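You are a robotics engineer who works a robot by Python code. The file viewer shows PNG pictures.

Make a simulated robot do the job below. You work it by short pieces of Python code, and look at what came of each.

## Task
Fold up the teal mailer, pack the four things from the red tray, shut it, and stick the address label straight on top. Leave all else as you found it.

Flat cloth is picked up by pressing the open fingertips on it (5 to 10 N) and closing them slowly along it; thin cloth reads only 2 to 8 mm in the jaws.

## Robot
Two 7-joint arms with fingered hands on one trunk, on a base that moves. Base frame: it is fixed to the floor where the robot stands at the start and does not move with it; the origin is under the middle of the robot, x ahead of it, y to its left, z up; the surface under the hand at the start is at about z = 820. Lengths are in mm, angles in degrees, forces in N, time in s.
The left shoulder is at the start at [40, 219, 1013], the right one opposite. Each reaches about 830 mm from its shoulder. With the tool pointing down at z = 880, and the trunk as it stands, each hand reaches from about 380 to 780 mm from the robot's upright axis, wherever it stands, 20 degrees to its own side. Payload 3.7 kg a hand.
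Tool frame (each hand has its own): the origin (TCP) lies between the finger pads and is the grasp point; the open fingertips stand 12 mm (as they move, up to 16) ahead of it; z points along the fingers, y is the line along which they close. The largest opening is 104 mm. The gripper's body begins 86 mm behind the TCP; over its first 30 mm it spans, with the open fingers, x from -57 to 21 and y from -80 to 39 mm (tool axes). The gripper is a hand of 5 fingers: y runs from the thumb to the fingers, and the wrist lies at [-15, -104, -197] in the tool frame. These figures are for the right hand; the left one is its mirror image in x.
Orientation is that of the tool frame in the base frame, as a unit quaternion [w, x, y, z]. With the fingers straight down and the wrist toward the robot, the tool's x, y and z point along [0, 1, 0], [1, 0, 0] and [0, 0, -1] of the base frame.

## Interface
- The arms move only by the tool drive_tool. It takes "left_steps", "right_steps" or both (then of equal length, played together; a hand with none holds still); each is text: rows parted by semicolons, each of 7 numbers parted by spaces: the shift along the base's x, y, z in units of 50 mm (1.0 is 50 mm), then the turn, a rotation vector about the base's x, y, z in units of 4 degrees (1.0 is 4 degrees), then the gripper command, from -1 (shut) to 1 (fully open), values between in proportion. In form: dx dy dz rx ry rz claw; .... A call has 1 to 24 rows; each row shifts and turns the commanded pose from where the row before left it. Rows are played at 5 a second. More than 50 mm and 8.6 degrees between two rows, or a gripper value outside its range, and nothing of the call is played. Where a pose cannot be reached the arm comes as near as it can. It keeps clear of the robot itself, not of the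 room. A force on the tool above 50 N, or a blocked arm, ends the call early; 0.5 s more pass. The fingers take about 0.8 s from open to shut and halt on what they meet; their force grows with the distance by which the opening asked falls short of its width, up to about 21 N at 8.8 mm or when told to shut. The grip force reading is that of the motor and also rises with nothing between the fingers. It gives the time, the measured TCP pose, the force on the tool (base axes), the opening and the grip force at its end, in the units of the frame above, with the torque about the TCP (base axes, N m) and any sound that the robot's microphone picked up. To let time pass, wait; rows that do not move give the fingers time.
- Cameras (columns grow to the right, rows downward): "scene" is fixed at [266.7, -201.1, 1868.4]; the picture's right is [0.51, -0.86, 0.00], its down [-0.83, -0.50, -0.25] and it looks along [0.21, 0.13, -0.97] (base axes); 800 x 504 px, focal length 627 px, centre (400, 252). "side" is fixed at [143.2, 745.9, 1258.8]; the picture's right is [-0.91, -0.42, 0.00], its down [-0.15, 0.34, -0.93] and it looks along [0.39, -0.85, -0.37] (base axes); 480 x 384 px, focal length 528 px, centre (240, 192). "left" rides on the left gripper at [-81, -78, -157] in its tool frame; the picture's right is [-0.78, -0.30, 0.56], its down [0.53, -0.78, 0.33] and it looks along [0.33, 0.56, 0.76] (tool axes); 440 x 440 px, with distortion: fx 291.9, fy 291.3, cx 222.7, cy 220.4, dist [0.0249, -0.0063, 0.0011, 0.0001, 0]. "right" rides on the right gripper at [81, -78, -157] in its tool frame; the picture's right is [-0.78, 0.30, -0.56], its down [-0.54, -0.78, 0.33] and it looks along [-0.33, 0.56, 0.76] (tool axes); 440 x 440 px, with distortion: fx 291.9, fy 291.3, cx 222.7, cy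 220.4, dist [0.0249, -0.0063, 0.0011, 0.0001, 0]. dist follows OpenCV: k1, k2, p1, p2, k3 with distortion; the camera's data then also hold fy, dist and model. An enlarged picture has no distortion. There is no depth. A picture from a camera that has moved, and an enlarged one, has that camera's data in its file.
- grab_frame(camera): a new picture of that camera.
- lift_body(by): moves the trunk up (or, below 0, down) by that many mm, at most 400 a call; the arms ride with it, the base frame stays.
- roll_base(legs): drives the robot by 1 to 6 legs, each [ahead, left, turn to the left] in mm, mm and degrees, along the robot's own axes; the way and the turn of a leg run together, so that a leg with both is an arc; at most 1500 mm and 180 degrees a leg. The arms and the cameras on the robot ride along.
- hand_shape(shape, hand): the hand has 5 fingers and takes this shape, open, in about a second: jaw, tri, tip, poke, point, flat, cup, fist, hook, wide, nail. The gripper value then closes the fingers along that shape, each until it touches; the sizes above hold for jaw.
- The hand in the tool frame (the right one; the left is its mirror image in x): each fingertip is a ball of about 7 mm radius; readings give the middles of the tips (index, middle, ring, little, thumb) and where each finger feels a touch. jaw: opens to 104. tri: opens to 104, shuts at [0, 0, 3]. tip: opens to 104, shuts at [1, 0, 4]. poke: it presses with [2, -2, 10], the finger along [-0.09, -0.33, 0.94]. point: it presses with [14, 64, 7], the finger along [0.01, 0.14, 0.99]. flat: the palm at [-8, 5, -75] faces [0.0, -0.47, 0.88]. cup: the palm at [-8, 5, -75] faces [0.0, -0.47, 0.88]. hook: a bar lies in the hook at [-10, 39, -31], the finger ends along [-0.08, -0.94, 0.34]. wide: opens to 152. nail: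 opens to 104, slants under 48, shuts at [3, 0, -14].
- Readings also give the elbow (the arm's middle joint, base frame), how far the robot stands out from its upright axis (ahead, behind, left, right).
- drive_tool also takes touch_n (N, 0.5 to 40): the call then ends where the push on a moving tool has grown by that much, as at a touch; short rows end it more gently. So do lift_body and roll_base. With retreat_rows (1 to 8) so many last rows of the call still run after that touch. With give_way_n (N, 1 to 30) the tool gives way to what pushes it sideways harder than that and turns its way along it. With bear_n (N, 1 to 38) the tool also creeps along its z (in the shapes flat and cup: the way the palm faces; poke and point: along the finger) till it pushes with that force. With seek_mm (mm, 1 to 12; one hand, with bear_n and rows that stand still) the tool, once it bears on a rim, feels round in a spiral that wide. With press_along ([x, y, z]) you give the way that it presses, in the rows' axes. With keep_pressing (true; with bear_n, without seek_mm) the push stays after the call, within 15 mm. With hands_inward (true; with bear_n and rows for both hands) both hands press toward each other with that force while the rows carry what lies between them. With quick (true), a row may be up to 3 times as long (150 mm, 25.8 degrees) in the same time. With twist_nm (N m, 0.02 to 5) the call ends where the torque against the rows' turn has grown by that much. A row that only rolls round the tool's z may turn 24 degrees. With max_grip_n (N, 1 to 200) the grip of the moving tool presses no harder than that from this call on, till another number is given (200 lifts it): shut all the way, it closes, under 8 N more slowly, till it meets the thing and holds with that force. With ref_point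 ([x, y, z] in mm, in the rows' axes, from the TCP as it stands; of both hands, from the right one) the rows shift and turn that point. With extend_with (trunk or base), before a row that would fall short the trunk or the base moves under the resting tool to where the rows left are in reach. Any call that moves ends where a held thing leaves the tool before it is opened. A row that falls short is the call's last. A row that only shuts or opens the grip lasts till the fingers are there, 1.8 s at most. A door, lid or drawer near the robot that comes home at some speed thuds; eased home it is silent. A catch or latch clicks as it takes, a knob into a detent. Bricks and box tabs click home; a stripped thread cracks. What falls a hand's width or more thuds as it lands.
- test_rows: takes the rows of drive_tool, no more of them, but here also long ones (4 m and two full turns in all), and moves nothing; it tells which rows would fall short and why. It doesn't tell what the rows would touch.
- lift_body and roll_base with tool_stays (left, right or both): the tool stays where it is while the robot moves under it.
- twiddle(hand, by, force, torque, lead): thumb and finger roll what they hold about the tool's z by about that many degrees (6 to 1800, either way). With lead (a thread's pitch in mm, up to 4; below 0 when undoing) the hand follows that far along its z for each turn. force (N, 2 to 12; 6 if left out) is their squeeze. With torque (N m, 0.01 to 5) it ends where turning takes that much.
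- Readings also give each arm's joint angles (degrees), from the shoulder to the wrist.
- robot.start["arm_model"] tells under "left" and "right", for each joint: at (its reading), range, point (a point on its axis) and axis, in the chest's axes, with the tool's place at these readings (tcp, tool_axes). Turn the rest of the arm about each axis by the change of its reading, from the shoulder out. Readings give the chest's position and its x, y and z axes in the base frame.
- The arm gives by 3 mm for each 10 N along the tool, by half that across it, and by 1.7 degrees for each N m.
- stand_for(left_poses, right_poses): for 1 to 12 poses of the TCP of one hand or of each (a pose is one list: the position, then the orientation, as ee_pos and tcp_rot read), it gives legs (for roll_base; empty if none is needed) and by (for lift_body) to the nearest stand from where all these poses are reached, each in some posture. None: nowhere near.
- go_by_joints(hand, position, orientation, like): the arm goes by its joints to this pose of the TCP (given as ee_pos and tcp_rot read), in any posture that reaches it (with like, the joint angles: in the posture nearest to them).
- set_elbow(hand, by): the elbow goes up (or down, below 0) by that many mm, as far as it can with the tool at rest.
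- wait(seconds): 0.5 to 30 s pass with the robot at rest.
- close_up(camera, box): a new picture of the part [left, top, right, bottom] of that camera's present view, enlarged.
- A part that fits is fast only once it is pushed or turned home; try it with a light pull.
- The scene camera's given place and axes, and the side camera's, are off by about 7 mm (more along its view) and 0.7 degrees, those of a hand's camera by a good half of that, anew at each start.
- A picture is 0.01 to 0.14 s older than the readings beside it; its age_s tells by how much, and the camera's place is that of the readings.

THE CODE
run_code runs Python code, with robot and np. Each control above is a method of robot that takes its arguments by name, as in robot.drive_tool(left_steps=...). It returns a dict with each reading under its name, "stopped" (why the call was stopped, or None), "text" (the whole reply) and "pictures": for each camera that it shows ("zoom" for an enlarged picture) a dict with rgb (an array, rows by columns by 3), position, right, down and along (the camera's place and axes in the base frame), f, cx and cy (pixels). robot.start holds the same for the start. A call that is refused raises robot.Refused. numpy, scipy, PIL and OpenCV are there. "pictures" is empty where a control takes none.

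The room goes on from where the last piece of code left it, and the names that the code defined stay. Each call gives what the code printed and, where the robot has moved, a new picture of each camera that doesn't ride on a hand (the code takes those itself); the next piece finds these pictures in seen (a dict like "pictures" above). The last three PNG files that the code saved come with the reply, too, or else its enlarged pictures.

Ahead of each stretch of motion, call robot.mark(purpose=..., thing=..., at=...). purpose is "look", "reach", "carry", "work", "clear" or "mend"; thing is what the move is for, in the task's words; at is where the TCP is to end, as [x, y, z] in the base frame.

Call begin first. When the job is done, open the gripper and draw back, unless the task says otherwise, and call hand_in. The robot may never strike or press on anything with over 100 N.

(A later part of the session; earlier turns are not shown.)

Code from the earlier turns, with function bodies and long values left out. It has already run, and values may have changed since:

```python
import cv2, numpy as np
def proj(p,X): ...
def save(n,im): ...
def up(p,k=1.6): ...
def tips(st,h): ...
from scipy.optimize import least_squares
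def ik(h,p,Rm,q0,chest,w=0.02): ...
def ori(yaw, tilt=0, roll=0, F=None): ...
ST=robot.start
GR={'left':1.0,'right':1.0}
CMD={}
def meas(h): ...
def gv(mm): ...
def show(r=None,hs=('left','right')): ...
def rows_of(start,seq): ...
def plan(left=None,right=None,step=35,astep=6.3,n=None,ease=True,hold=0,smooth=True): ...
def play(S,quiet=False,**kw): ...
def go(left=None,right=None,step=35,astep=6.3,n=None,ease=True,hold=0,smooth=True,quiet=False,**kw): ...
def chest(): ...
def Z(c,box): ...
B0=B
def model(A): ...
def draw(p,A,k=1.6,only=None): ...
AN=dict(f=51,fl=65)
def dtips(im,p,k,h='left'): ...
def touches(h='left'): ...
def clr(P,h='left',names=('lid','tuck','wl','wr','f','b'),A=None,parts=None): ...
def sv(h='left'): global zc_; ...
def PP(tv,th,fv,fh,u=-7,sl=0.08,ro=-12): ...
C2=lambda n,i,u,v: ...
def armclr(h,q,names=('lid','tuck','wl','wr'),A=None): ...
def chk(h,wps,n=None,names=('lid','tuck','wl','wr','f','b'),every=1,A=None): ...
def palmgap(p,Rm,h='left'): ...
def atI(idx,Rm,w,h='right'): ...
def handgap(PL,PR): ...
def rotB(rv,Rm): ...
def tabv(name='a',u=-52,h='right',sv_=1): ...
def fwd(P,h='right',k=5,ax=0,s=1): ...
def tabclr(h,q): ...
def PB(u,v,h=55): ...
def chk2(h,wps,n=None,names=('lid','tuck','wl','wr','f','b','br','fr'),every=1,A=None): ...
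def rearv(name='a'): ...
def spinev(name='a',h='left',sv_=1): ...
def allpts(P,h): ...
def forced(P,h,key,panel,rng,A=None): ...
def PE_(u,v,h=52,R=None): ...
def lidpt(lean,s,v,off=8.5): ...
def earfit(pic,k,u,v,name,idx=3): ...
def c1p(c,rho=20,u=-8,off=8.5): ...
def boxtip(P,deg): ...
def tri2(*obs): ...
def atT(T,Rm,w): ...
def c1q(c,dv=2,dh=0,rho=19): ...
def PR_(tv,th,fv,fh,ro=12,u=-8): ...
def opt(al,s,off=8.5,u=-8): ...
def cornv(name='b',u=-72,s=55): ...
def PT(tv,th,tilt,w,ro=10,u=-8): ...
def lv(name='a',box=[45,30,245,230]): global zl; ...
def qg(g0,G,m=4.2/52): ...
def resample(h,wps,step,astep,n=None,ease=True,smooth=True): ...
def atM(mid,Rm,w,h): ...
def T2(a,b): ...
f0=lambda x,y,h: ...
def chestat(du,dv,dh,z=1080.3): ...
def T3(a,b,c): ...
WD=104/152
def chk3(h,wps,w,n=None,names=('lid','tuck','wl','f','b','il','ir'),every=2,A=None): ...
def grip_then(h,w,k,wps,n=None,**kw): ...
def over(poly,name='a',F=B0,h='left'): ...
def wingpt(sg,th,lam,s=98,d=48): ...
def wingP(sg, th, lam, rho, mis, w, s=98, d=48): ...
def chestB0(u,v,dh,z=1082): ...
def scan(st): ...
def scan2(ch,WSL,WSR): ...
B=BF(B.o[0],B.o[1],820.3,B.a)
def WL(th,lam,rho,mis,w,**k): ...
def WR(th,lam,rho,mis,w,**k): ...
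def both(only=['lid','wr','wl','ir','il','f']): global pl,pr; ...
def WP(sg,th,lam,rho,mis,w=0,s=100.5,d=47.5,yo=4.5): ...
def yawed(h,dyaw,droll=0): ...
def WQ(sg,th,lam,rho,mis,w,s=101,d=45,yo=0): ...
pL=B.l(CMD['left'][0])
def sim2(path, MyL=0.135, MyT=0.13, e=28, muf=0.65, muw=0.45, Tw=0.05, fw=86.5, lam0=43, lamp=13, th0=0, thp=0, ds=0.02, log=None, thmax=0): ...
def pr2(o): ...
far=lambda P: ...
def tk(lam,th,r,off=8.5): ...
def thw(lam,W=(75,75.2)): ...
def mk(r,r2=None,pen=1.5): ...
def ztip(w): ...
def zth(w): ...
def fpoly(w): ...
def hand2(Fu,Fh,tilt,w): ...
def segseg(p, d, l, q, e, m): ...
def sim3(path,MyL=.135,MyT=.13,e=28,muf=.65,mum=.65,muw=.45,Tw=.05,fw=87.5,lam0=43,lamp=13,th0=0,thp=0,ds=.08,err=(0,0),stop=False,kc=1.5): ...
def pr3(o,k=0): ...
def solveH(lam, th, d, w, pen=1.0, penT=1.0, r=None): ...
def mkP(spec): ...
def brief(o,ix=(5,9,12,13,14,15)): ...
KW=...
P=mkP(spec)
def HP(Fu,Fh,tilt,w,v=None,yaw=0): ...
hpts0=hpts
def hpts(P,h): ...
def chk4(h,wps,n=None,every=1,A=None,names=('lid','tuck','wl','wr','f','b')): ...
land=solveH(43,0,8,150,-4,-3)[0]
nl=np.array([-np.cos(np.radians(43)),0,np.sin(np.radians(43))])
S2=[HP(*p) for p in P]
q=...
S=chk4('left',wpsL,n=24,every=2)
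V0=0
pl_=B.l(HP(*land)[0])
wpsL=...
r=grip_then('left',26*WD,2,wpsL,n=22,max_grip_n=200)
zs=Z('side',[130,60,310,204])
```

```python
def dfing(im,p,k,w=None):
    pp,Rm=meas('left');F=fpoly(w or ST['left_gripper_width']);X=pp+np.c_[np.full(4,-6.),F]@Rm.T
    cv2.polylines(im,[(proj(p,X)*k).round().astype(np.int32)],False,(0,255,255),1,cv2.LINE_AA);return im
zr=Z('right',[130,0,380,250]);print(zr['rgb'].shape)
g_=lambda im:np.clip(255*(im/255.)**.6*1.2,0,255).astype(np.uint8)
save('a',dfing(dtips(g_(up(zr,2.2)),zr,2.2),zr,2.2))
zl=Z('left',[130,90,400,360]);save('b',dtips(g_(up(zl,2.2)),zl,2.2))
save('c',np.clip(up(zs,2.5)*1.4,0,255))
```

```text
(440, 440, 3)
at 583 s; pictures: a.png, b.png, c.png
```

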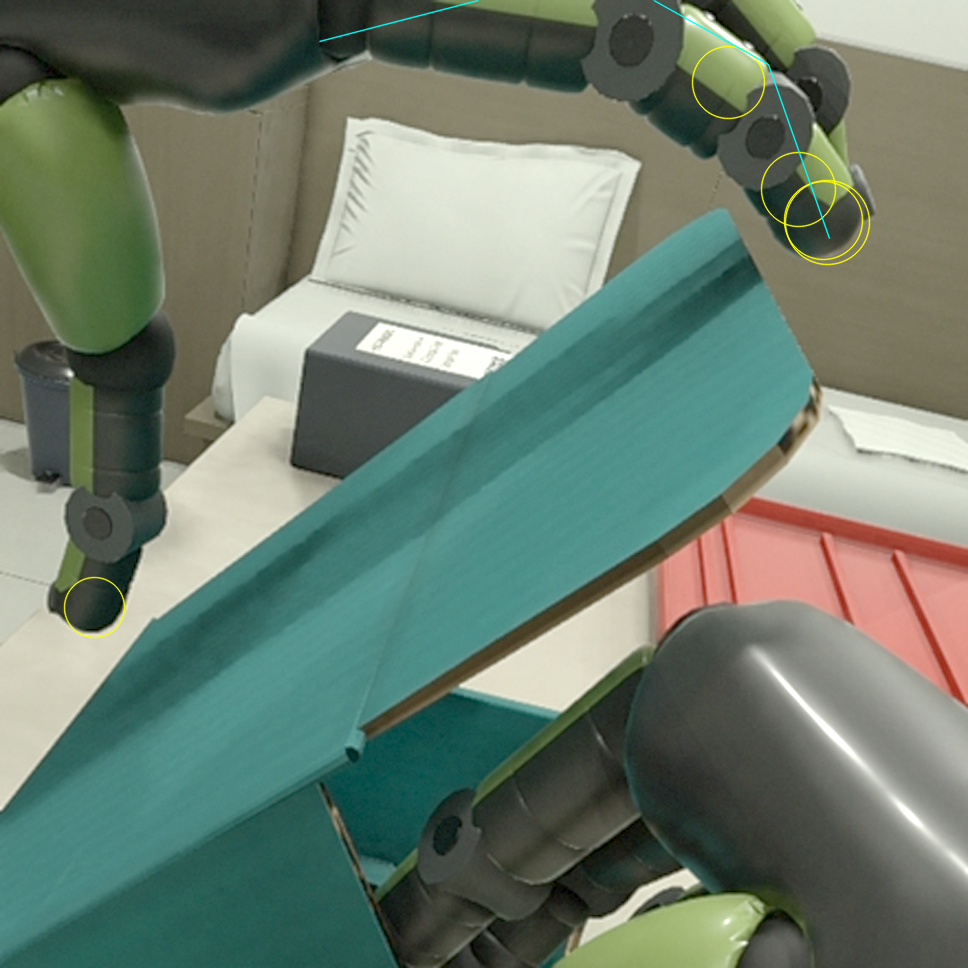

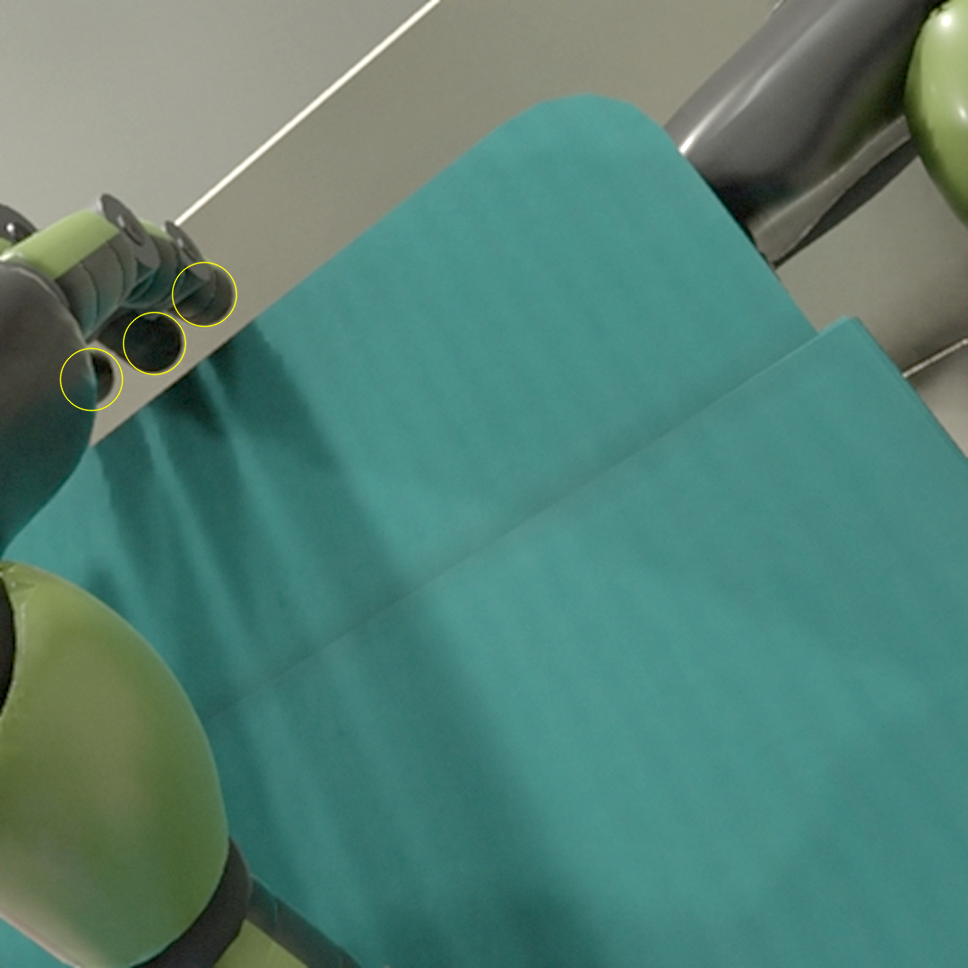

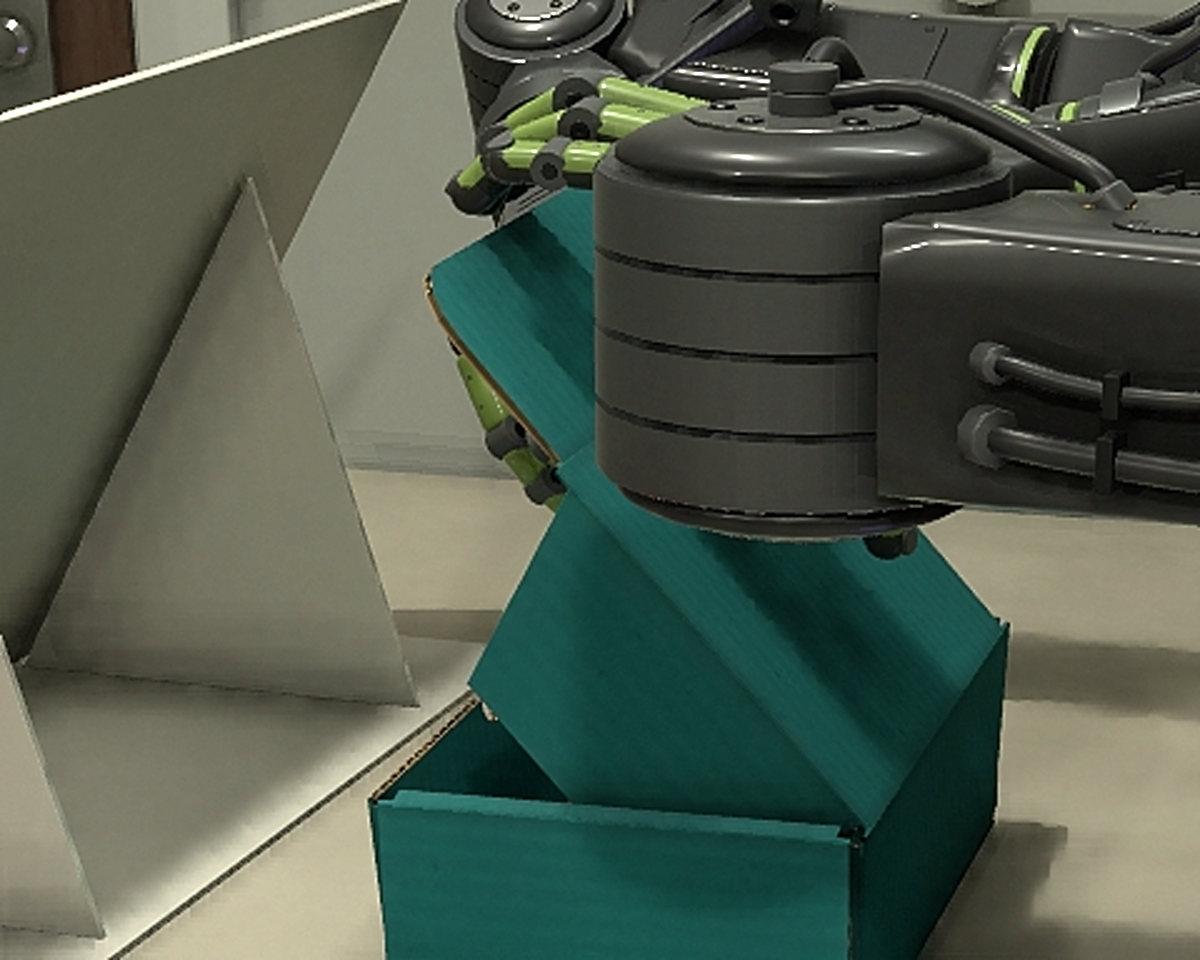

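```python
def rayp(p,k,x,y):
    d=p['right']*(x/k-p['cx'])/p['f']+p['down']*(y/k-p['cy'])/p['f']+p['along'];return np.array(p['position'],float),d/np.linalg.norm(d)
def onplane(p,k,x,y,P0,n):
    o,d=rayp(p,k,x,y);return o+d*((P0-o)@n)/(d@n)
pp,Rm=meas('left')
for nm,x,y,xx in(('mcp',335,25,-6),('pip',632,38,-6),('dip',766,133,-6),('tip',826,220,-6),('padD',765,213,-6),('padM',700,150,-6),('palm',210,110,-10),('tIP',98,522,0),('tT',88,603,0),('tM',120,350,0)):
    X=onplane(zr,2.2,x,y,pp+Rm@[xx,0,0],Rm[:,0]);print(nm,((X-pp)@Rm).round(1))
def line2(a,b,v=(0,)):
    # a,b: (pic,k,(x1,y1),(x2,y2)); the 3D line seen in both
    N=[];c=[]
    for p,k,A_,B_ in(a,b):
        o,d1=rayp(p,k,*A_);_,d2=rayp(p,k,*B_);n=np.cross(d1,d2);n/=np.linalg.norm(n);N.append(n);c.append(n@o)
    return [B.l(np.linalg.solve(np.array(N+[B.R[:,1]]),c+[B.R[:,1]@B.w([0,vv,0])])).round(1).tolist() for vv in v]
print('edge',line2((zr,2.2,(738,228),(813,378)),(zl,2.2,(95,445),(480,143)),(-50,0,30)))
print('crease',line2((zr,2.2,(485,385),(360,728)),(zl,2.2,(205,720),(815,333)),(-90,0,50)))
print(B.l(zr['position']),B.l(zl['position']))
```

```text
mcp [ -6.   23.4 -78.4]
pip [ -6.   63.9 -53.2]
dip [ -6.   77.5 -31.1]
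tip [ -6.   81.8 -14.6]
padD [ -6.   73.7 -20.3]
padM [ -6.   67.7 -33.9]
palm [-10.   -0.4 -78.8]
tIP [ -0.  -69.1 -29.6]
tT [ -0.  -83.4 -15.4]
tM [  0.  -42.7 -55.8]
edge [[61.7, -50.0, 232.7], [62.6, 0.0, 232.4], [63.1, 30.0, 232.3]]
crease [[16.7, -90.0, 182.3], [16.6, -0.0, 181.7], [16.6, 50.0, 181.3]]
[  27.  -230.7  263.1] [-147.8  -82.2  249.8]
at 583 s; pictures: none, as the robot has not moved
```

```python
FG=dict(mcp=(23,-78.4),L=(48,26,17.5),r=(8,7.3,7))
def ztip(w): return float(np.interp(w,[0,60,104,116,128,140,152],[4,5,3,0,-4,-9,-15]))
def zth(w): return float(np.interp(w,[0,60,104,116,128,140,152],[3,4,2,-1,-5,-10,-15.5]))
_fc={}
def fpoly(w):
    k=round(w*2)/2
    if k not in _fc:
        def pts(x):
            P=[np.array(FG['mcp'],float)]
            for c_,l in zip((0,1,1.65),FG['L']): a=x[0]-c_*x[1];P.append(P[-1]+l*np.array([np.sin(a),np.cos(a)]))
            return np.array(P)
        s=least_squares(lambda x:pts(x)[-1]-[k/2+7.5,ztip(k)],[1,.5],bounds=([-2,.05],[2,2]));_fc[k]=pts(s.x)
    return _fc[k]
print([(w,fpoly(w).round(0).tolist()) for w in(0,62,104,149)])
AN.update(lid=88-46.3+2+0*0);AN['lid']=43.7;AN['wl']=89;print(model(AN)['tuck'][[0,3]].round(1))
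spec=[(41.7,0,7,149,-3,1),(41.7,0,7,145,1.5,1),(43,12,9,145,4,1.2),(44,28,10,141,4,1.5),(45,45,10,133,2.5,1.5),(46,62,10,121,2,1.5),(46,80,10,106,1.5,1.5),(46,92,10,94,1.5,1.5),
 (46,76,10,114,0,1.5),(46,62,8,130,-4,1.5),(46,61,-10,130,-4,1.5),(46,62,0,112,-4,1.5,62),(46,63,0,96,0,1.5,53),(48,76,0,86,1,1.5,53),(52,90,0,74,1.5,1.5,53),(57,104,0,62,1.5,1.5,53),(62,103,0,62,1.5,3,47),(68,101,0,62,1.5,4,36),(72,99,0,62,1,4,28)]
P=mkP(spec);pr3(sim3(P,lam0=41.7))
for kw in KW[:-2]: print(kw,brief(sim3(P,lam0=41.7,**kw),(2,6,11,14,16)))
```

```text
[(0, [[23.0, -78.0], [32.0, -31.0], [21.0, -8.0], [8.0, 4.0]]), (62, [[23.0, -78.0], [47.0, -37.0], [46.0, -11.0], [38.0, 5.0]]), (104, [[23.0, -78.0], [51.0, -39.0], [58.0, -14.0], [60.0, 3.0]]), (149, [[23.0, -78.0], [63.0, -52.0], [77.0, -30.0], [82.0, -14.0]])]
[[ 18.9  98.5 181.7]
 [ 64.8  79.  233.3]]
[57, 57, 55, 56, 59, 63, 66, 67, 62, 59, 55, 67, 73, 77, 82, 87, 81, 76, 74]
[73.0, 235.0, 44.0, 145.0] lam 42 th 1 X 0.0 F -0.6 -3.4 tip 64 232 {'Dt': (2.2, 68, 7), 'Tl': (1.8, 57, 0)}
[86.0, 216.0, 36.0, 145.0] lam 43 th 15 X 0.0 F -2.5 -6.2 tip 78 217 {'Dt': (4.7, 68, 7), 'Tl': (2.4, 55, 0)}
[97.0, 194.0, 28.0, 141.0] lam 44 th 30 X 0.0 F -1.8 -4.1 tip 88 196 {'Dt': (4.8, 68, 8), 'Tl': (1.9, 56, 0)}
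[103.0, 171.0, 19.0, 133.0] lam 45 th 46 X 0.0 F -0.5 -2.4 tip 93 174 {'Dt': (3.1, 68, 8), 'Tl': (1.7, 59, 0)}
[100.0, 146.0, 9.0, 121.0] lam 46 th 63 X 0.0 F -0.1 -1.9 tip 91 152 {'Dt': (2.4, 68, 8), 'Tl': (1.7, 63, 0)}
[89.0, 125.0, -1.0, 106.0] lam 46 th 81 X 0.0 F 0.1 -1.6 tip 81 133 {'Dt': (2.0, 68, 9), 'Tl': (1.7, 66, 0)}
[76.0, 113.0, -8.0, 94.0] lam 46 th 93 X 0.0 F 0.4 -1.3 tip 71 124 {'Dt': (1.8, 68, 9), 'Tl': (2.1, 67, 0)}
[94.0, 130.0, 3.0, 114.0] lam 46 th 76 X 0.0 F -0.0 -2.4 tip 84 138 {'Dt': (0.4, 68, 9), 'Tl': (1.7, 62, 0)}
[105.0, 151.0, 11.0, 130.0] lam 46 th 65 X 0.0 F 0.5 -2.6 tip 89 150 {'Tl': (2.2, 59, 0)}
[96.0, 170.0, 20.0, 130.0] lam 46 th 65 X 0.0 F 0.5 -2.7 tip 89 150 {'Tl': (2.3, 55, 0)}
[89.0, 167.0, 18.0, 112.0] lam 46 th 65 X 1.1 F 1.9 -0.4 tip 89 151 {'Tl': (1.6, 66, 0)}
[79.0, 165.0, 17.0, 96.0] lam 46 th 65 X 1.1 F 1.8 -0.4 tip 89 151 {'Tl': (1.5, 73, 0)}
[78.0, 147.0, 8.0, 86.0] lam 48 th 77 X 1.2 F 0.8 -1.4 tip 85 133 {'Dt': (1.3, 52, 0), 'Tl': (1.5, 76, 0)}
[74.0, 126.0, -4.0, 74.0] lam 52 th 91 X 1.2 F -0.6 -1.7 tip 77 110 {'Dt': (2.5, 53, 0), 'Tl': (1.5, 81, 0)}
[67.0, 106.0, -18.0, 62.0] lam 57 th 105 X 1.2 F -0.7 -1.6 tip 64 90 {'Dt': (2.6, 53, 0), 'Tl': (1.7, 86, 0)}
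[68.0, 99.0, -15.0, 62.0] lam 61 th 104 X 1.2 F -3.4 -4.9 tip 66 79 {'Dt': (2.6, 48, 0), 'Tl': (4.9, 80, 0)}
[69.0, 96.0, -10.0, 62.0] lam 69 th 98 X -1.7 F -3.5 -5.1 tip 72 62 {'Dt': (2.0, 34, 0), 'Tl': (5.1, 77, 0), 'in': 0.6}
[71.0, 94.0, -7.0, 62.0] lam 74 th 97 X -1.7 F -1.3 -3.9 tip 71 50 {'Dt': (0.1, 24, 0), 'Tl': (3.4, 76, 0), 'in': 1.5}
[-3.8, 2.3, -6.4]
{'err': (2, 0)} 46/26 x0.0 | 47/91 x0.0 | 47/64 x1.2 | 57/103 x1.3 | 69/98 x-0.3 tip 72 61 [-3.7, 2.5, -5.1]
{'err': (-2, 0)} 42/34 x0.0 | 45/93 x0.0 | 45/66 x0.7 | 56/107 x0.7 | 68/100 x-2.1 tip 69 63 [-3.9, 2.1, -6.8]
{'err': (0, 2)} 44/28 x0.0 | 45/91 x0.0 | 45/63 x0.5 | 56/104 x0.5 | 68/98 x-1.5 tip 72 65 [-3.8, 2.1, -5.1]
{'err': (0, -2)} 45/31 x0.0 | 47/94 x0.0 | 47/66 x1.8 | 58/106 x1.8 | 70/98 x-1.9 tip 71 58 [-3.8, 2.4, -8.9]
{'muf': 0.45, 'mum': 0.3} 44/30 x0.0 | 46/92 x0.0 | 46/64 x0.5 | 57/104 x0.5 | 69/100 x0.1 tip 69 62 [-3.5, 2.2, -6.0]
{'muf': 0.9} 44/30 x0.0 | 46/93 x0.0 | 46/65 x1.5 | 57/105 x1.6 | 70/98 x-2.8 tip 72 60 [-4.0, 2.2, -6.8]
{'MyT': 0.18, 'MyL': 0.19} 45/27 x0.0 | 46/91 x0.0 | 45/67 x3.0 | 56/106 x3.0 | 69/98 x-2.0 tip 72 63 [-4.2, 2.5, -7.0]
{'MyT': 0.09, 'MyL': 0.095} 44/31 x0.0 | 46/94 x0.0 | 46/66 x0.2 | 57/105 x0.4 | 69/101 x-0.2 tip 69 61 [-3.5, 2.0, -6.0]
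{'Tw': 0.1} 44/30 x0.0 | 46/92 x0.0 | 45/66 x2.2 | 56/106 x2.2 | 68/101 x0.4 tip 68 64 [-4.2, 2.4, -6.4]
{'Tw': 0.01} 44/29 x0.0 | 46/93 x0.0 | 46/65 x0.5 | 57/104 x0.6 | 70/98 x-2.2 tip 72 60 [-3.5, 2.1, -6.0]
{'kc': 3} 44/32 x0.0 | 46/94 x0.0 | 46/67 x1.1 | 57/106 x1.4 | 70/98 x-2.4 tip 71 58 [-4.9, 2.3, -10.9]
at 583 s; pictures: none, as the robot has not moved
```

```python
OFFL=np.array([0.6,-0.5,-3.2])
def HPc(Fu,Fh,tilt,w,v=None,yaw=0):
    p,Rm,w_=HP(Fu,Fh,tilt,w,v,yaw);return (p-B.R@OFFL,Rm,w_)
def state():
    T=B.l(tips(ST,'left'));Rm=B.R.T@meas('left')[1]
    print('ball',T[:2].mean(0).round(1),'thumb',T[4].round(1),'tilt %.1f'%np.degrees(np.arctan2(Rm[2,1],Rm[0,1])),'w',ST['left_gripper_width'],'tool tips',np.round(ST['left_fingertips'],1)[[0,1,4],1:].tolist());touches('left')
state()
L0=solveH(41.7,0,6,149,-0.5,1.2)[0];print(np.round(L0,1),hand2(*L0).round(1).tolist())
a=HPc(L0[0]-3,L0[1]+8,L0[2]-1.5,149);b=HPc(*L0)
robot.mark(purpose='reach',thing="the mailer's tuck flap",at=b[0].tolist())
r=go(left=[a[:2],b[:2]],n=5,hold=2)
state();show(r,['right'])
def look(box=[130,0,400,270]):
    global zr,zl,zs
    zr=Z('right',box);save('a',dtips(g_(draw(zr,AN,2.2,only=['lid','tuck'])),zr,2.2))
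    zl=Z('left',[130,90,400,360]);save('b',dtips(g_(draw(zl,AN,2.2,only=['lid','tuck'])),zl,2.2))
look()
```

```text
ball [ 70.3   2.4 242.2] thumb [-57.1   0.  136.8] tilt 40.0 w 149.0 tool tips [[82.0, -14.0], [82.9, -11.4], [-82.8, -13.9]]
[ 73.5 237.1  44.6 149. ] [[-14.1, 241.9], [32.9, 251.6], [58.3, 245.7], [73.5, 237.1], [-43.4, 122.8], [24.6, 169.9]]
t 585.5 stopped None {'left_mean force': [-0.06, 0.1, 0.03], 'left_touch': [None, None, None, None, [-0.5, -82.0, -8.2]], 'right_mean force': [0.89, -0.31, 1.92], 'right_touch': [[8.4, -1.4, 2.1], [-10.3, -3.4, 0.8], None, None, [0.3, -6.5, 4.9]]}
  left tcp [ 25.2  -0.6 170.7] err [ 1.2 -1.1 -2.4] F [ 0.2 -0.3  0.7] w 150.8 gf 0.1 elbow [-104.  294.  266.] q [  90.    0.  -95.  107.    9. -110.   99.]
    tips [[74.0, -5.7, 238.1], [76.5, 11.5, 236.8], [72.7, 27.3, 239.0], [54.7, 45.0, 250.7], [-44.7, -1.4, 123.3]]
ball [ 75.2   2.9 237.5] thumb [-44.7  -1.4 123.3] tilt 44.4 w 150.8 tool tips [[82.0, -14.0], [82.9, -11.4], [-83.1, -15.1]]
touch 4 [-39.1  -1.1 119.2]
t 585.5 stopped None {'left_mean force': [-0.06, 0.1, 0.03], 'left_touch': [None, None, None, None, [-0.5, -82.0, -8.2]], 'right_mean force': [0.89, -0.31, 1.92], 'right_touch': [[8.4, -1.4, 2.1], [-10.3, -3.4, 0.8], None, None, [0.3, -6.5, 4.9]]}
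  right tcp [ 31.4 -95.7 121.7] err [1.8 0.1 0.4] F [ 0.8 -0.6  1.8] w 1.3 gf 10.1 elbow [-163. -218.  231.] q [  81.   21.  -57.   25.  121. -116.  -66.]
    tips [[23.4, -93.1, 122.6], [40.5, -91.0, 115.0], [55.2, -93.0, 107.4], [74.4, -94.8, 112.4], [29.2, -106.1, 117.4]]
at 586 s; pictures: scene, side, a.png, b.png
```

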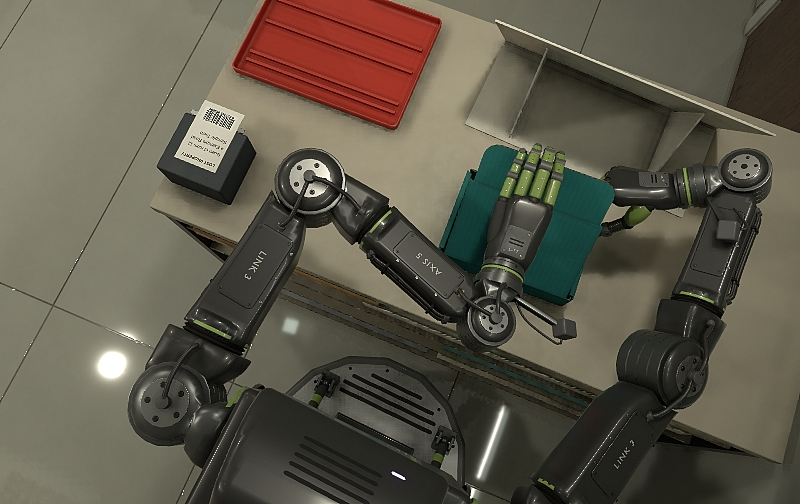

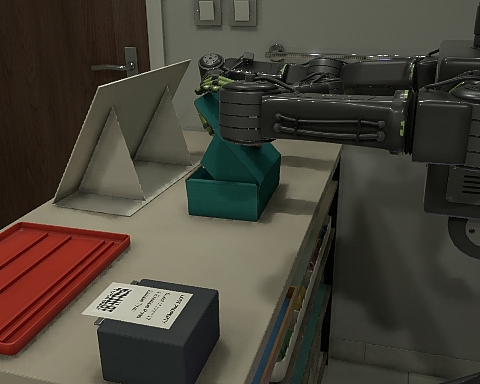

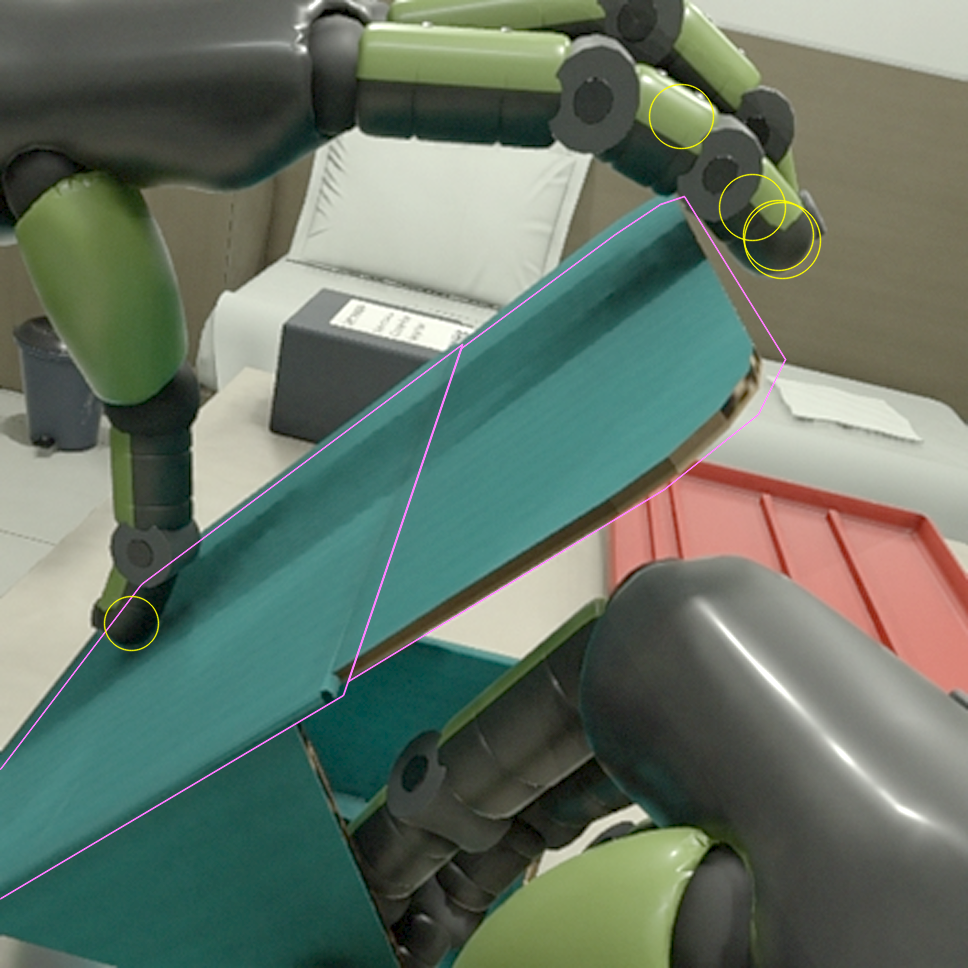

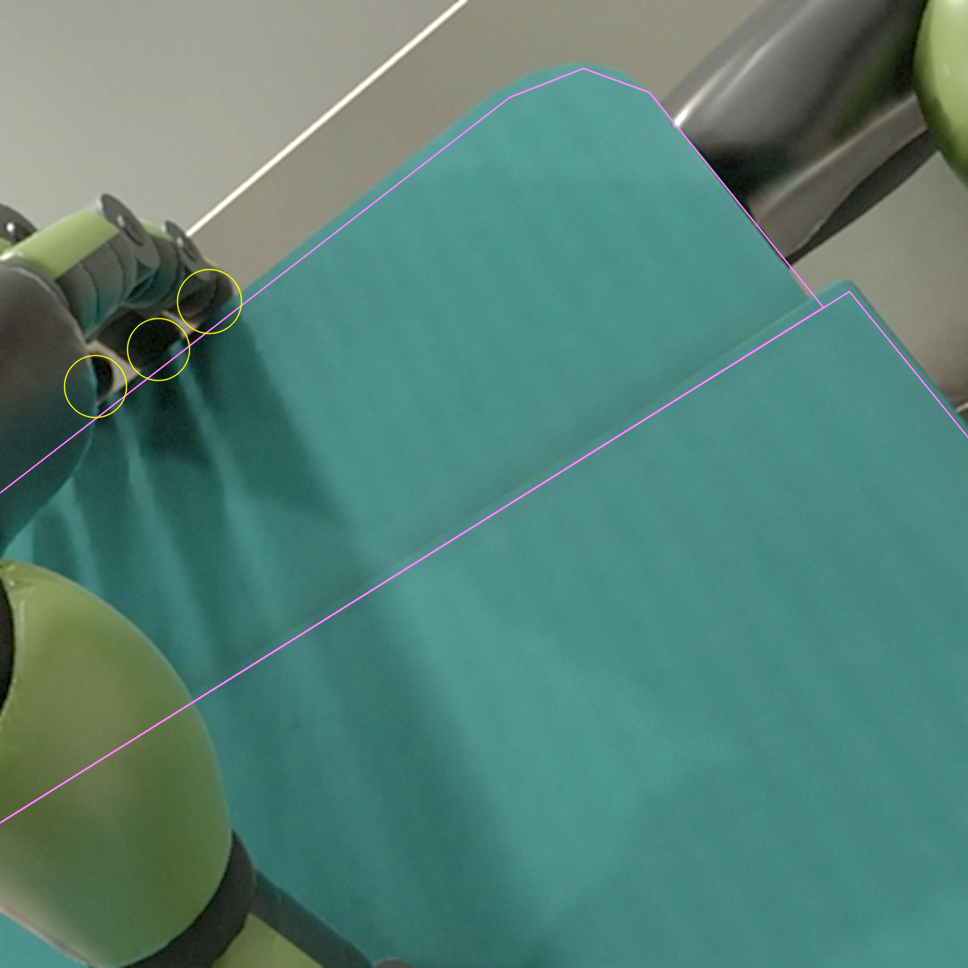

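```python
pR=B.l(CMD['right'][0])
wpsR=[(B.w(pR+[2,-5,2]),yawed('right',-4),26),(B.w(pR+[25,-12,17]),yawed('right',-20,-3)),(B.w([52,-162,148]),yawed('right',-24,-12)),(B.w([15,-185,150]),ori(84,10,6),10)]
Rb=B.R.T@yawed('right',-24,-12);print(Rb.round(2))
S=chk4('right',wpsR)
print(robot.test_rows(right_steps=';'.join(rows_of(CMD['right'],S[:24])))['text'][:300])
```

```text
[[-0.9  0.4 -0.1]
 [ 0.3  0.9  0.4]
 [ 0.3  0.3 -0.9]]
0 [ 30. -99. 122.] 16 [(5, 'fing', 'wr'), (6, 'thumb', 'wr')] (112, 'lid') 87 elb [-174. -311.  229.] [80, 23, -58, 28, 123, -113, -64] e0
1 [  33. -102.  124.] 26 [(7, 'fing', 'wr'), (11, 'palm', 'tuck')] (121, 'tuck') 86 elb [-181. -325.  224.] [79, 26, -57, 33, 124, -110, -61] e0
2 [  39. -103.  128.] 26 [(6, 'fing', 'wr'), (14, 'palm', 'tuck')] (132, 'tuck') 84 elb [-189. -340.  220.] [78, 29, -56, 38, 124, -105, -57] e0
3 [  49. -106.  133.] 26 [(8, 'fing', 'wr'), (17, 'thumb', 'wr')] (142, 'tuck') 82 elb [-196. -352.  218.] [77, 31, -55, 42, 124, -100, -53] e0
4 [  55. -109.  139.] 26 [(14, 'fing', 'wr'), (20, 'thumb', 'wr')] (151, 'tuck') 82 elb [-207. -368.  215.] [76, 34, -54, 48, 124, -94, -50] e0
5 [  54. -146.  146.] 26 [(27, 'fing', 'wr'), (29, 'fing', 'tuck')] (187, 'tuck') 110 elb [-224. -391.  219.] [76, 40, -53, 52, 123, -93, -52] e0
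6 [  51. -168.  148.] 26 [(40, 'fing', 'tuck'), (44, 'fing', 'wr')] (205, 'tuck') 128 elb [-232. -402.  224.] [76, 42, -53, 53, 121, -93, -55] e0
7 [  44. -177.  149.] 20 [(44, 'fing', 'tuck'), (50, 'fing', 'lid')] (209, 'tuck') 136 elb [-232. -404.  229.] [78, 43, -53, 53, 120, -96, -59] e0
8 [  36. -183.  150.] 20 [(45, 'fing', 'tuck'), (47, 'fing', 'lid')] (210, 'tuck') 141 elb [-236. -408.  232.] [78, 44, -54, 56, 119, -98, -61] e0
9 [  26. -186.  150.] 10 [(45, 'fing', 'lid'), (47, 'fing', 'tuck')] (209, 'tuck') 139 elb [-242. -414.  233.] [78, 45, -54, 59, 118, -98, -62] e0
10 [  15. -185.  150.] 10 [(41, 'fing', 'lid'), (42, 'fing', 'wr')] (205, 'tuck') 134 elb [-248. -421.  233.] [78, 47, -54, 64, 117, -99, -63] e0
every row is in reach
right fingertips at the last pose, as now bent (base frame): [[638.0, -416.0, 967.0], [657.0, -414.0, 966.0], [674.0, -416.0, 966.0], [690.0, -416.0, 978.0], [646.0, -428.0, 966.0]]
at 586 s; pictures: scene, side
```

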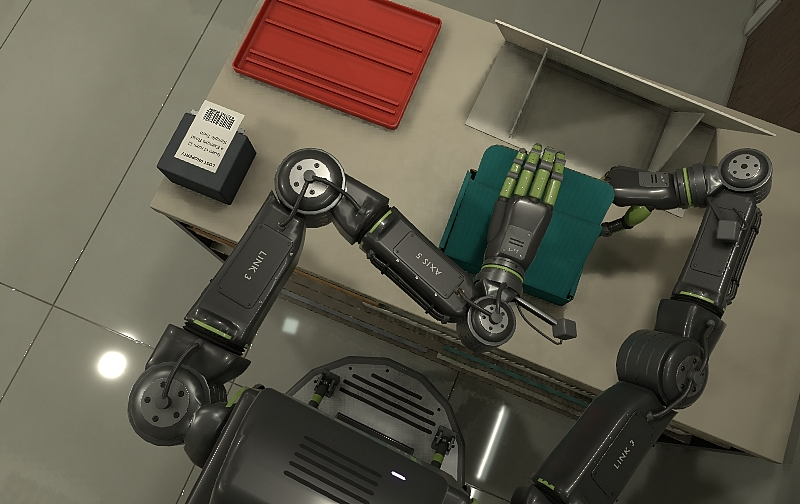

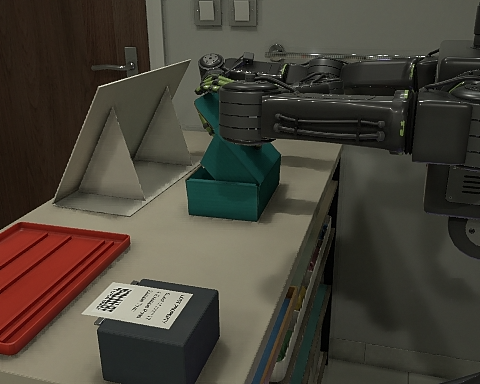

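```python
wpsR[-1]=(B.w([25,-182,150]),ori(80,10,4),26)
robot.mark(purpose='clear',thing="the mailer's right lid wing",at=wpsR[-1][0].tolist())
g26=gv(26);pre=[(CMD['right'][0],CMD['right'][1],g26)]*2;GR['right']=g26
SR=pre+plan(right=wpsR,n=12)['right']
pL0,RL0=CMD['left'];dL=B.R@np.array([-1.5,0,-2.5])
SL=[(pL0+dL*min((i+1)/2,1),RL0,GR['left']) for i in range(len(SR))]
r=play({'left':SL,'right':SR},max_grip_n=200);state()
look([110,0,400,290])
zs=Z('side',[130,60,310,228]);save('c',np.clip(dtips(draw(zs,AN,2,only=['lid','tuck','wl','f']),zs,2)*1.3,0,255))
```

```text
t 588.8 stopped None {'left_touch': [[-5.6, 73.4, -20.3], None, None, None, [-0.1, -83.2, -7.7]]}
  left tcp [ 23.3   0.1 169.2] err [ 0.8 -0.4 -1.4] F [-0.5  0.5  2.3] w 149.6 gf 0.1 elbow [-106.  298.  262.] q [  89.    0.  -96.  107.    8. -110.   99.]
    tips [[71.9, -5.1, 236.7], [74.5, 12.1, 235.4], [70.6, 27.9, 237.7], [52.7, 45.6, 249.4], [-46.8, 0.3, 121.3]]
  right tcp [  24.2 -182.3  147. ] err [-0.8 -0.3 -3. ] F [ 0.4 -0.1 -0.3] w 26.6 gf 0.1 elbow [-253. -341.  231.] q [ 77.  48. -54.  67. 116. -93. -60.]
    tips [[22.3, -161.0, 146.7], [38.9, -164.0, 145.2], [55.5, -167.9, 147.4], [70.5, -169.7, 161.3], [20.4, -202.4, 140.8]]
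ball [ 73.2   3.5 236.1] thumb [-46.8   0.3 121.3] tilt 44.5 w 149.6 tool tips [[82.0, -14.0], [82.9, -11.4], [-83.6, -15.0]]
touch 0 [ 61.4  -5.5 235.2]
touch 4 [-41.4   0.2 116.3]
at 589 s; pictures: scene, side, a.png, b.png, c.png
```

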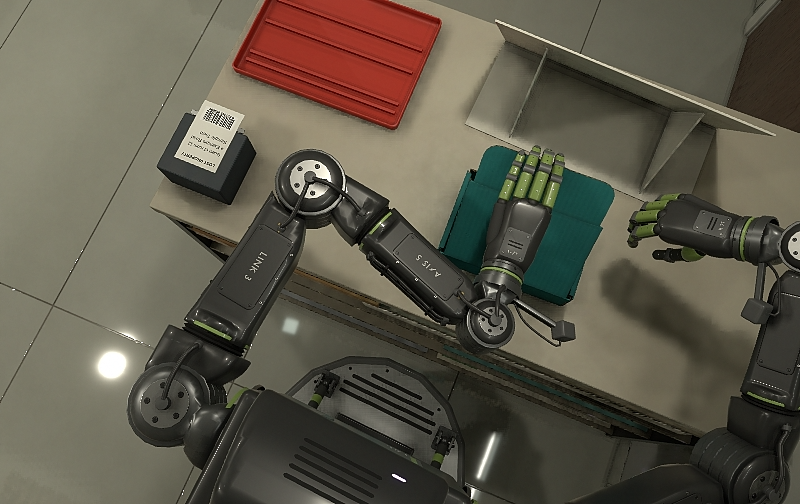

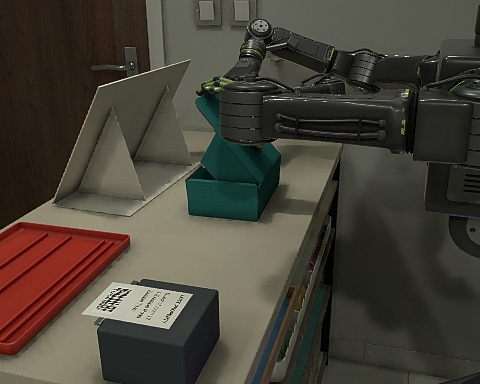

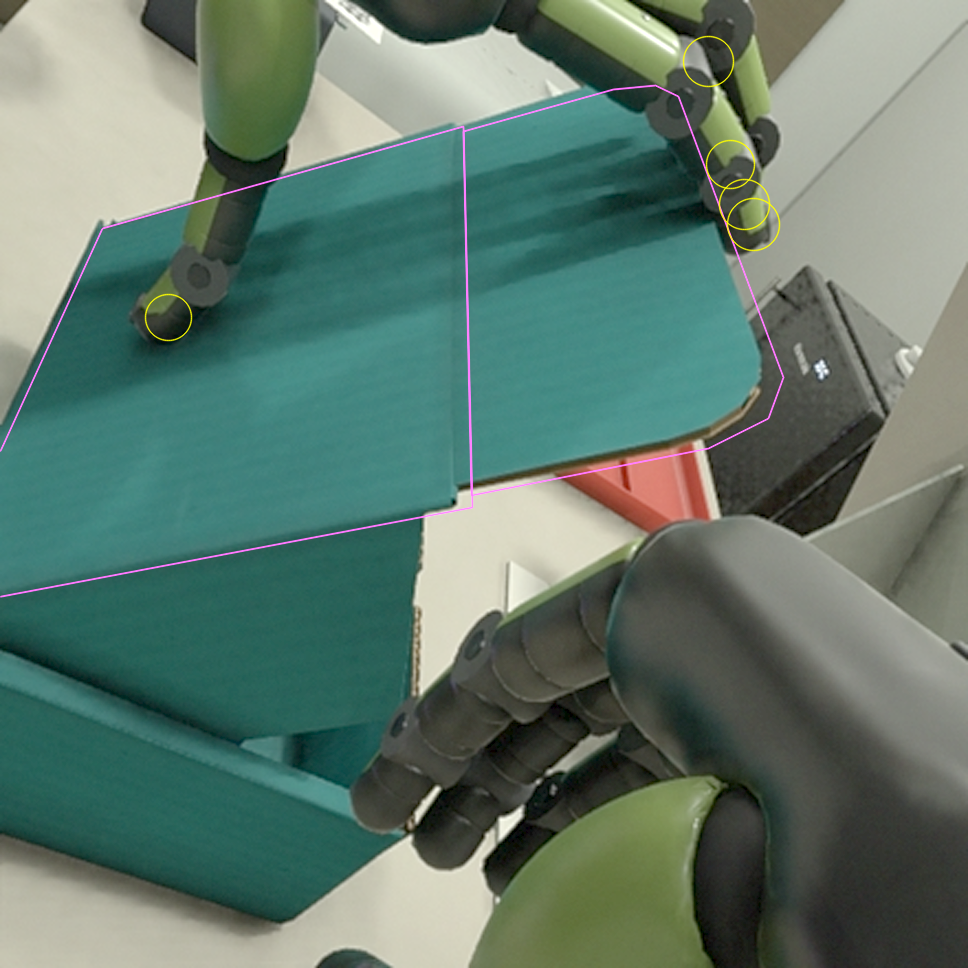

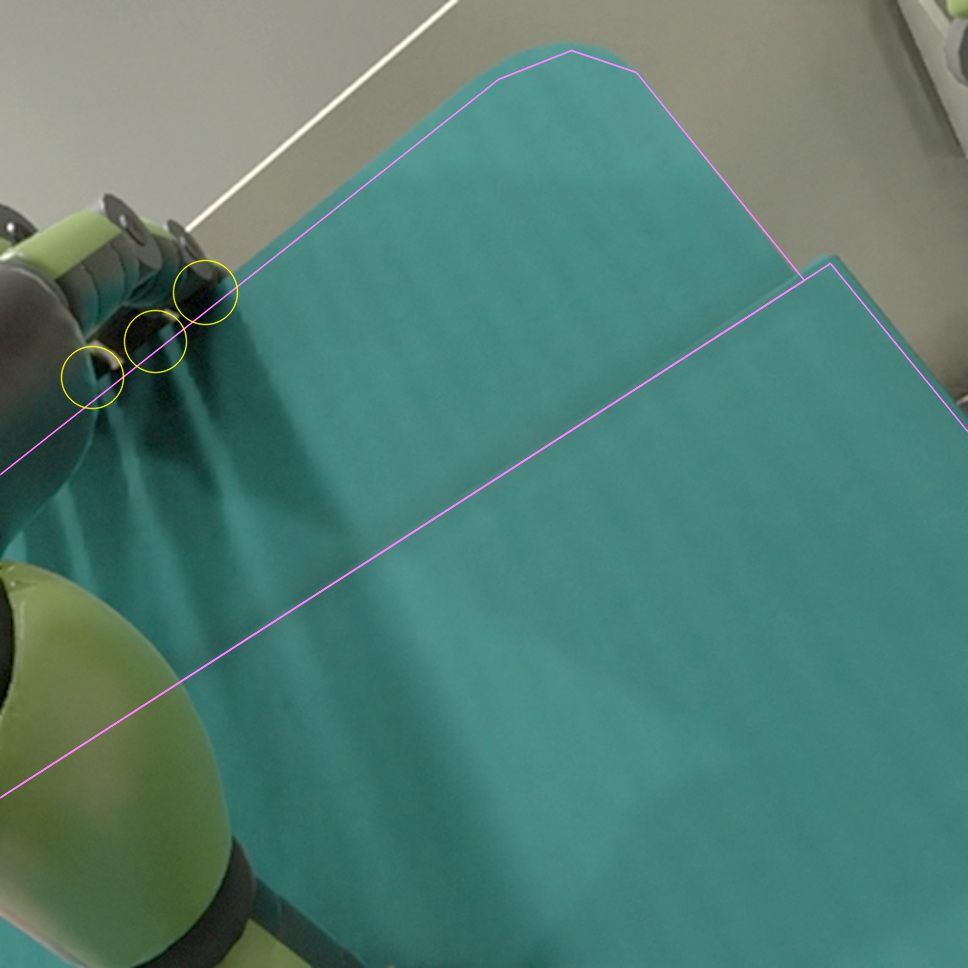

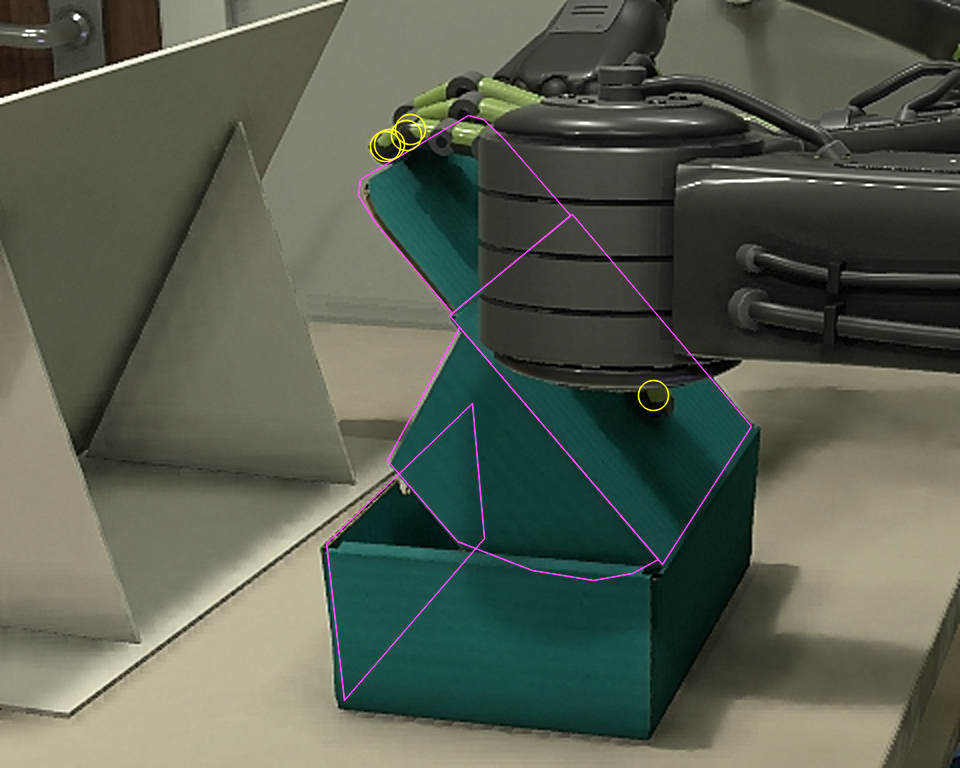

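```python
def rowsH(spec,n,ws=None,ease=True):
    # spec rows: lam,th,d,w,pen,penT[,r]; interpolate, quantise the opening, solve each row
    A_=np.array(spec,float);c=np.r_[0,np.cumsum([max(np.linalg.norm(np.subtract(solveH(*a)[0][:2],solveH(*b)[0][:2])),2) for a,b in zip(spec[:-1],spec[1:])])]
    t=np.arange(1,n+1)/n
    if ease: t=t-0.35*np.sin(2*np.pi*t)/(2*np.pi)
    X=np.array([np.interp(t*c[-1],c,A_[:,k]) for k in range(A_.shape[1])]).T
    G=qg(GR['left'],list(X[:,3]/76-1),m=4.5/76);out=[]
    for x,g in zip(X,G): x[3]=(g+1)*76;out.append(solveH(*x)[0])
    return out
def playH(Pr,hold=1,**kw):
    S=[HPc(*p)[:2]+(p[3]/76-1,) for p in Pr];return play({'left':S+[S[-1]]*hold},**kw)
cur=(73,236,44.5,149)
Pr=rowsH([(41.2,0,8,149,1,2.5),(42,5,8,149,3,2),(43,13,9,149,4,1.5),(44,30,9,143,4,1.5)],7)
print(np.round(Pr,1).tolist(),B.l(CMD['left'][0]),B.l(HPc(*Pr[0])[0]))
pr3(sim3([cur]+Pr,lam0=41.2))
robot.mark(purpose='work',thing="fold the mailer's tuck flap",at=HPc(*Pr[-1])[0].tolist())
r=playH(Pr,2);state()
AN.update(lid=46,tuck=30)
look([110,0,400,290])
```

```text
[[75.9, 232.0, 43.1, 150.0], [79.5, 226.5, 40.9, 150.0], [84.6, 219.6, 38.1, 150.0], [89.6, 211.6, 34.9, 150.0], [93.5, 204.0, 32.1, 150.0], [95.8, 197.5, 29.4, 143.0], [97.4, 192.9, 27.8, 143.0]] [ 22.5   0.5 170.6] [ 24.7   0.5 168.6]
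[76.0, 232.0, 43.0, 150.0] lam 42 th 2 X 0.0 F -0.9 -5.7 tip 66 230 {'Dt': (2.9, 68, 8), 'Tl': (3.0, 52, 0)}
[80.0, 227.0, 41.0, 150.0] lam 42 th 6 X 0.0 F -2.1 -6.7 tip 70 226 {'Dt': (4.4, 68, 7), 'Tl': (2.9, 51, 0)}
[85.0, 220.0, 38.0, 150.0] lam 42 th 12 X 0.0 F -2.5 -6.8 tip 75 220 {'Dt': (4.8, 68, 8), 'Tl': (2.8, 50, 0)}
[90.0, 212.0, 35.0, 150.0] lam 43 th 18 X 0.0 F -2.8 -6.5 tip 80 212 {'Dt': (4.9, 68, 8), 'Tl': (2.6, 49, 0)}
[93.0, 204.0, 32.0, 150.0] lam 43 th 24 X 0.0 F -3.0 -6.3 tip 84 205 {'Dt': (5.0, 68, 8), 'Tl': (2.5, 48, 0)}
[96.0, 198.0, 29.0, 143.0] lam 44 th 28 X 0.0 F -1.3 -3.9 tip 87 200 {'Dt': (5.2, 68, 8), 'Tl': (2.3, 54, 0)}
[97.0, 193.0, 28.0, 143.0] lam 44 th 32 X 0.0 F -1.9 -4.7 tip 88 195 {'Dt': (4.8, 68, 8), 'Tl': (2.6, 53, 0)}
[-3.0, 1.1, -6.9]
t 591.0 stopped None {'left_mean force': [3.93, 0.52, 7.12], 'left_touch': [[-6.2, 72.7, -21.5], [10.6, 73.3, -20.1], [28.0, 72.8, -21.0], None, [-0.6, -70.2, 1.0]], 'right_mean force': [-0.08, 0.26, -0.21]}
  left tcp [ 32.9   0.1 151.7] err [ 1.2 -0.4  1.7] F [ 4.2 -0.4  5.4] w 143.7 gf 4.5 elbow [-105.  308.  260.] q [  87.    2.  -86.  102.   22. -104.   92.]
    tips [[97.7, -5.4, 200.7], [96.8, 11.6, 195.6], [96.2, 28.2, 202.0], [81.7, 44.5, 211.0], [-33.7, -0.8, 124.0]]
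ball [ 97.3   3.1 198.2] thumb [-33.7  -0.8 124. ] tilt 28.0 w 143.7 tool tips [[80.2, -12.9], [77.0, -8.9], [-71.8, -6.8]]
touch 0 [ 87.1  -5.8 204.8]
touch 1 [ 88.3  11.  203.8]
touch 2 [ 87.4  28.4 204.2]
touch 4 [-28.6  -0.7 117.9]
at 591 s; pictures: scene, side, a.png, b.png
```

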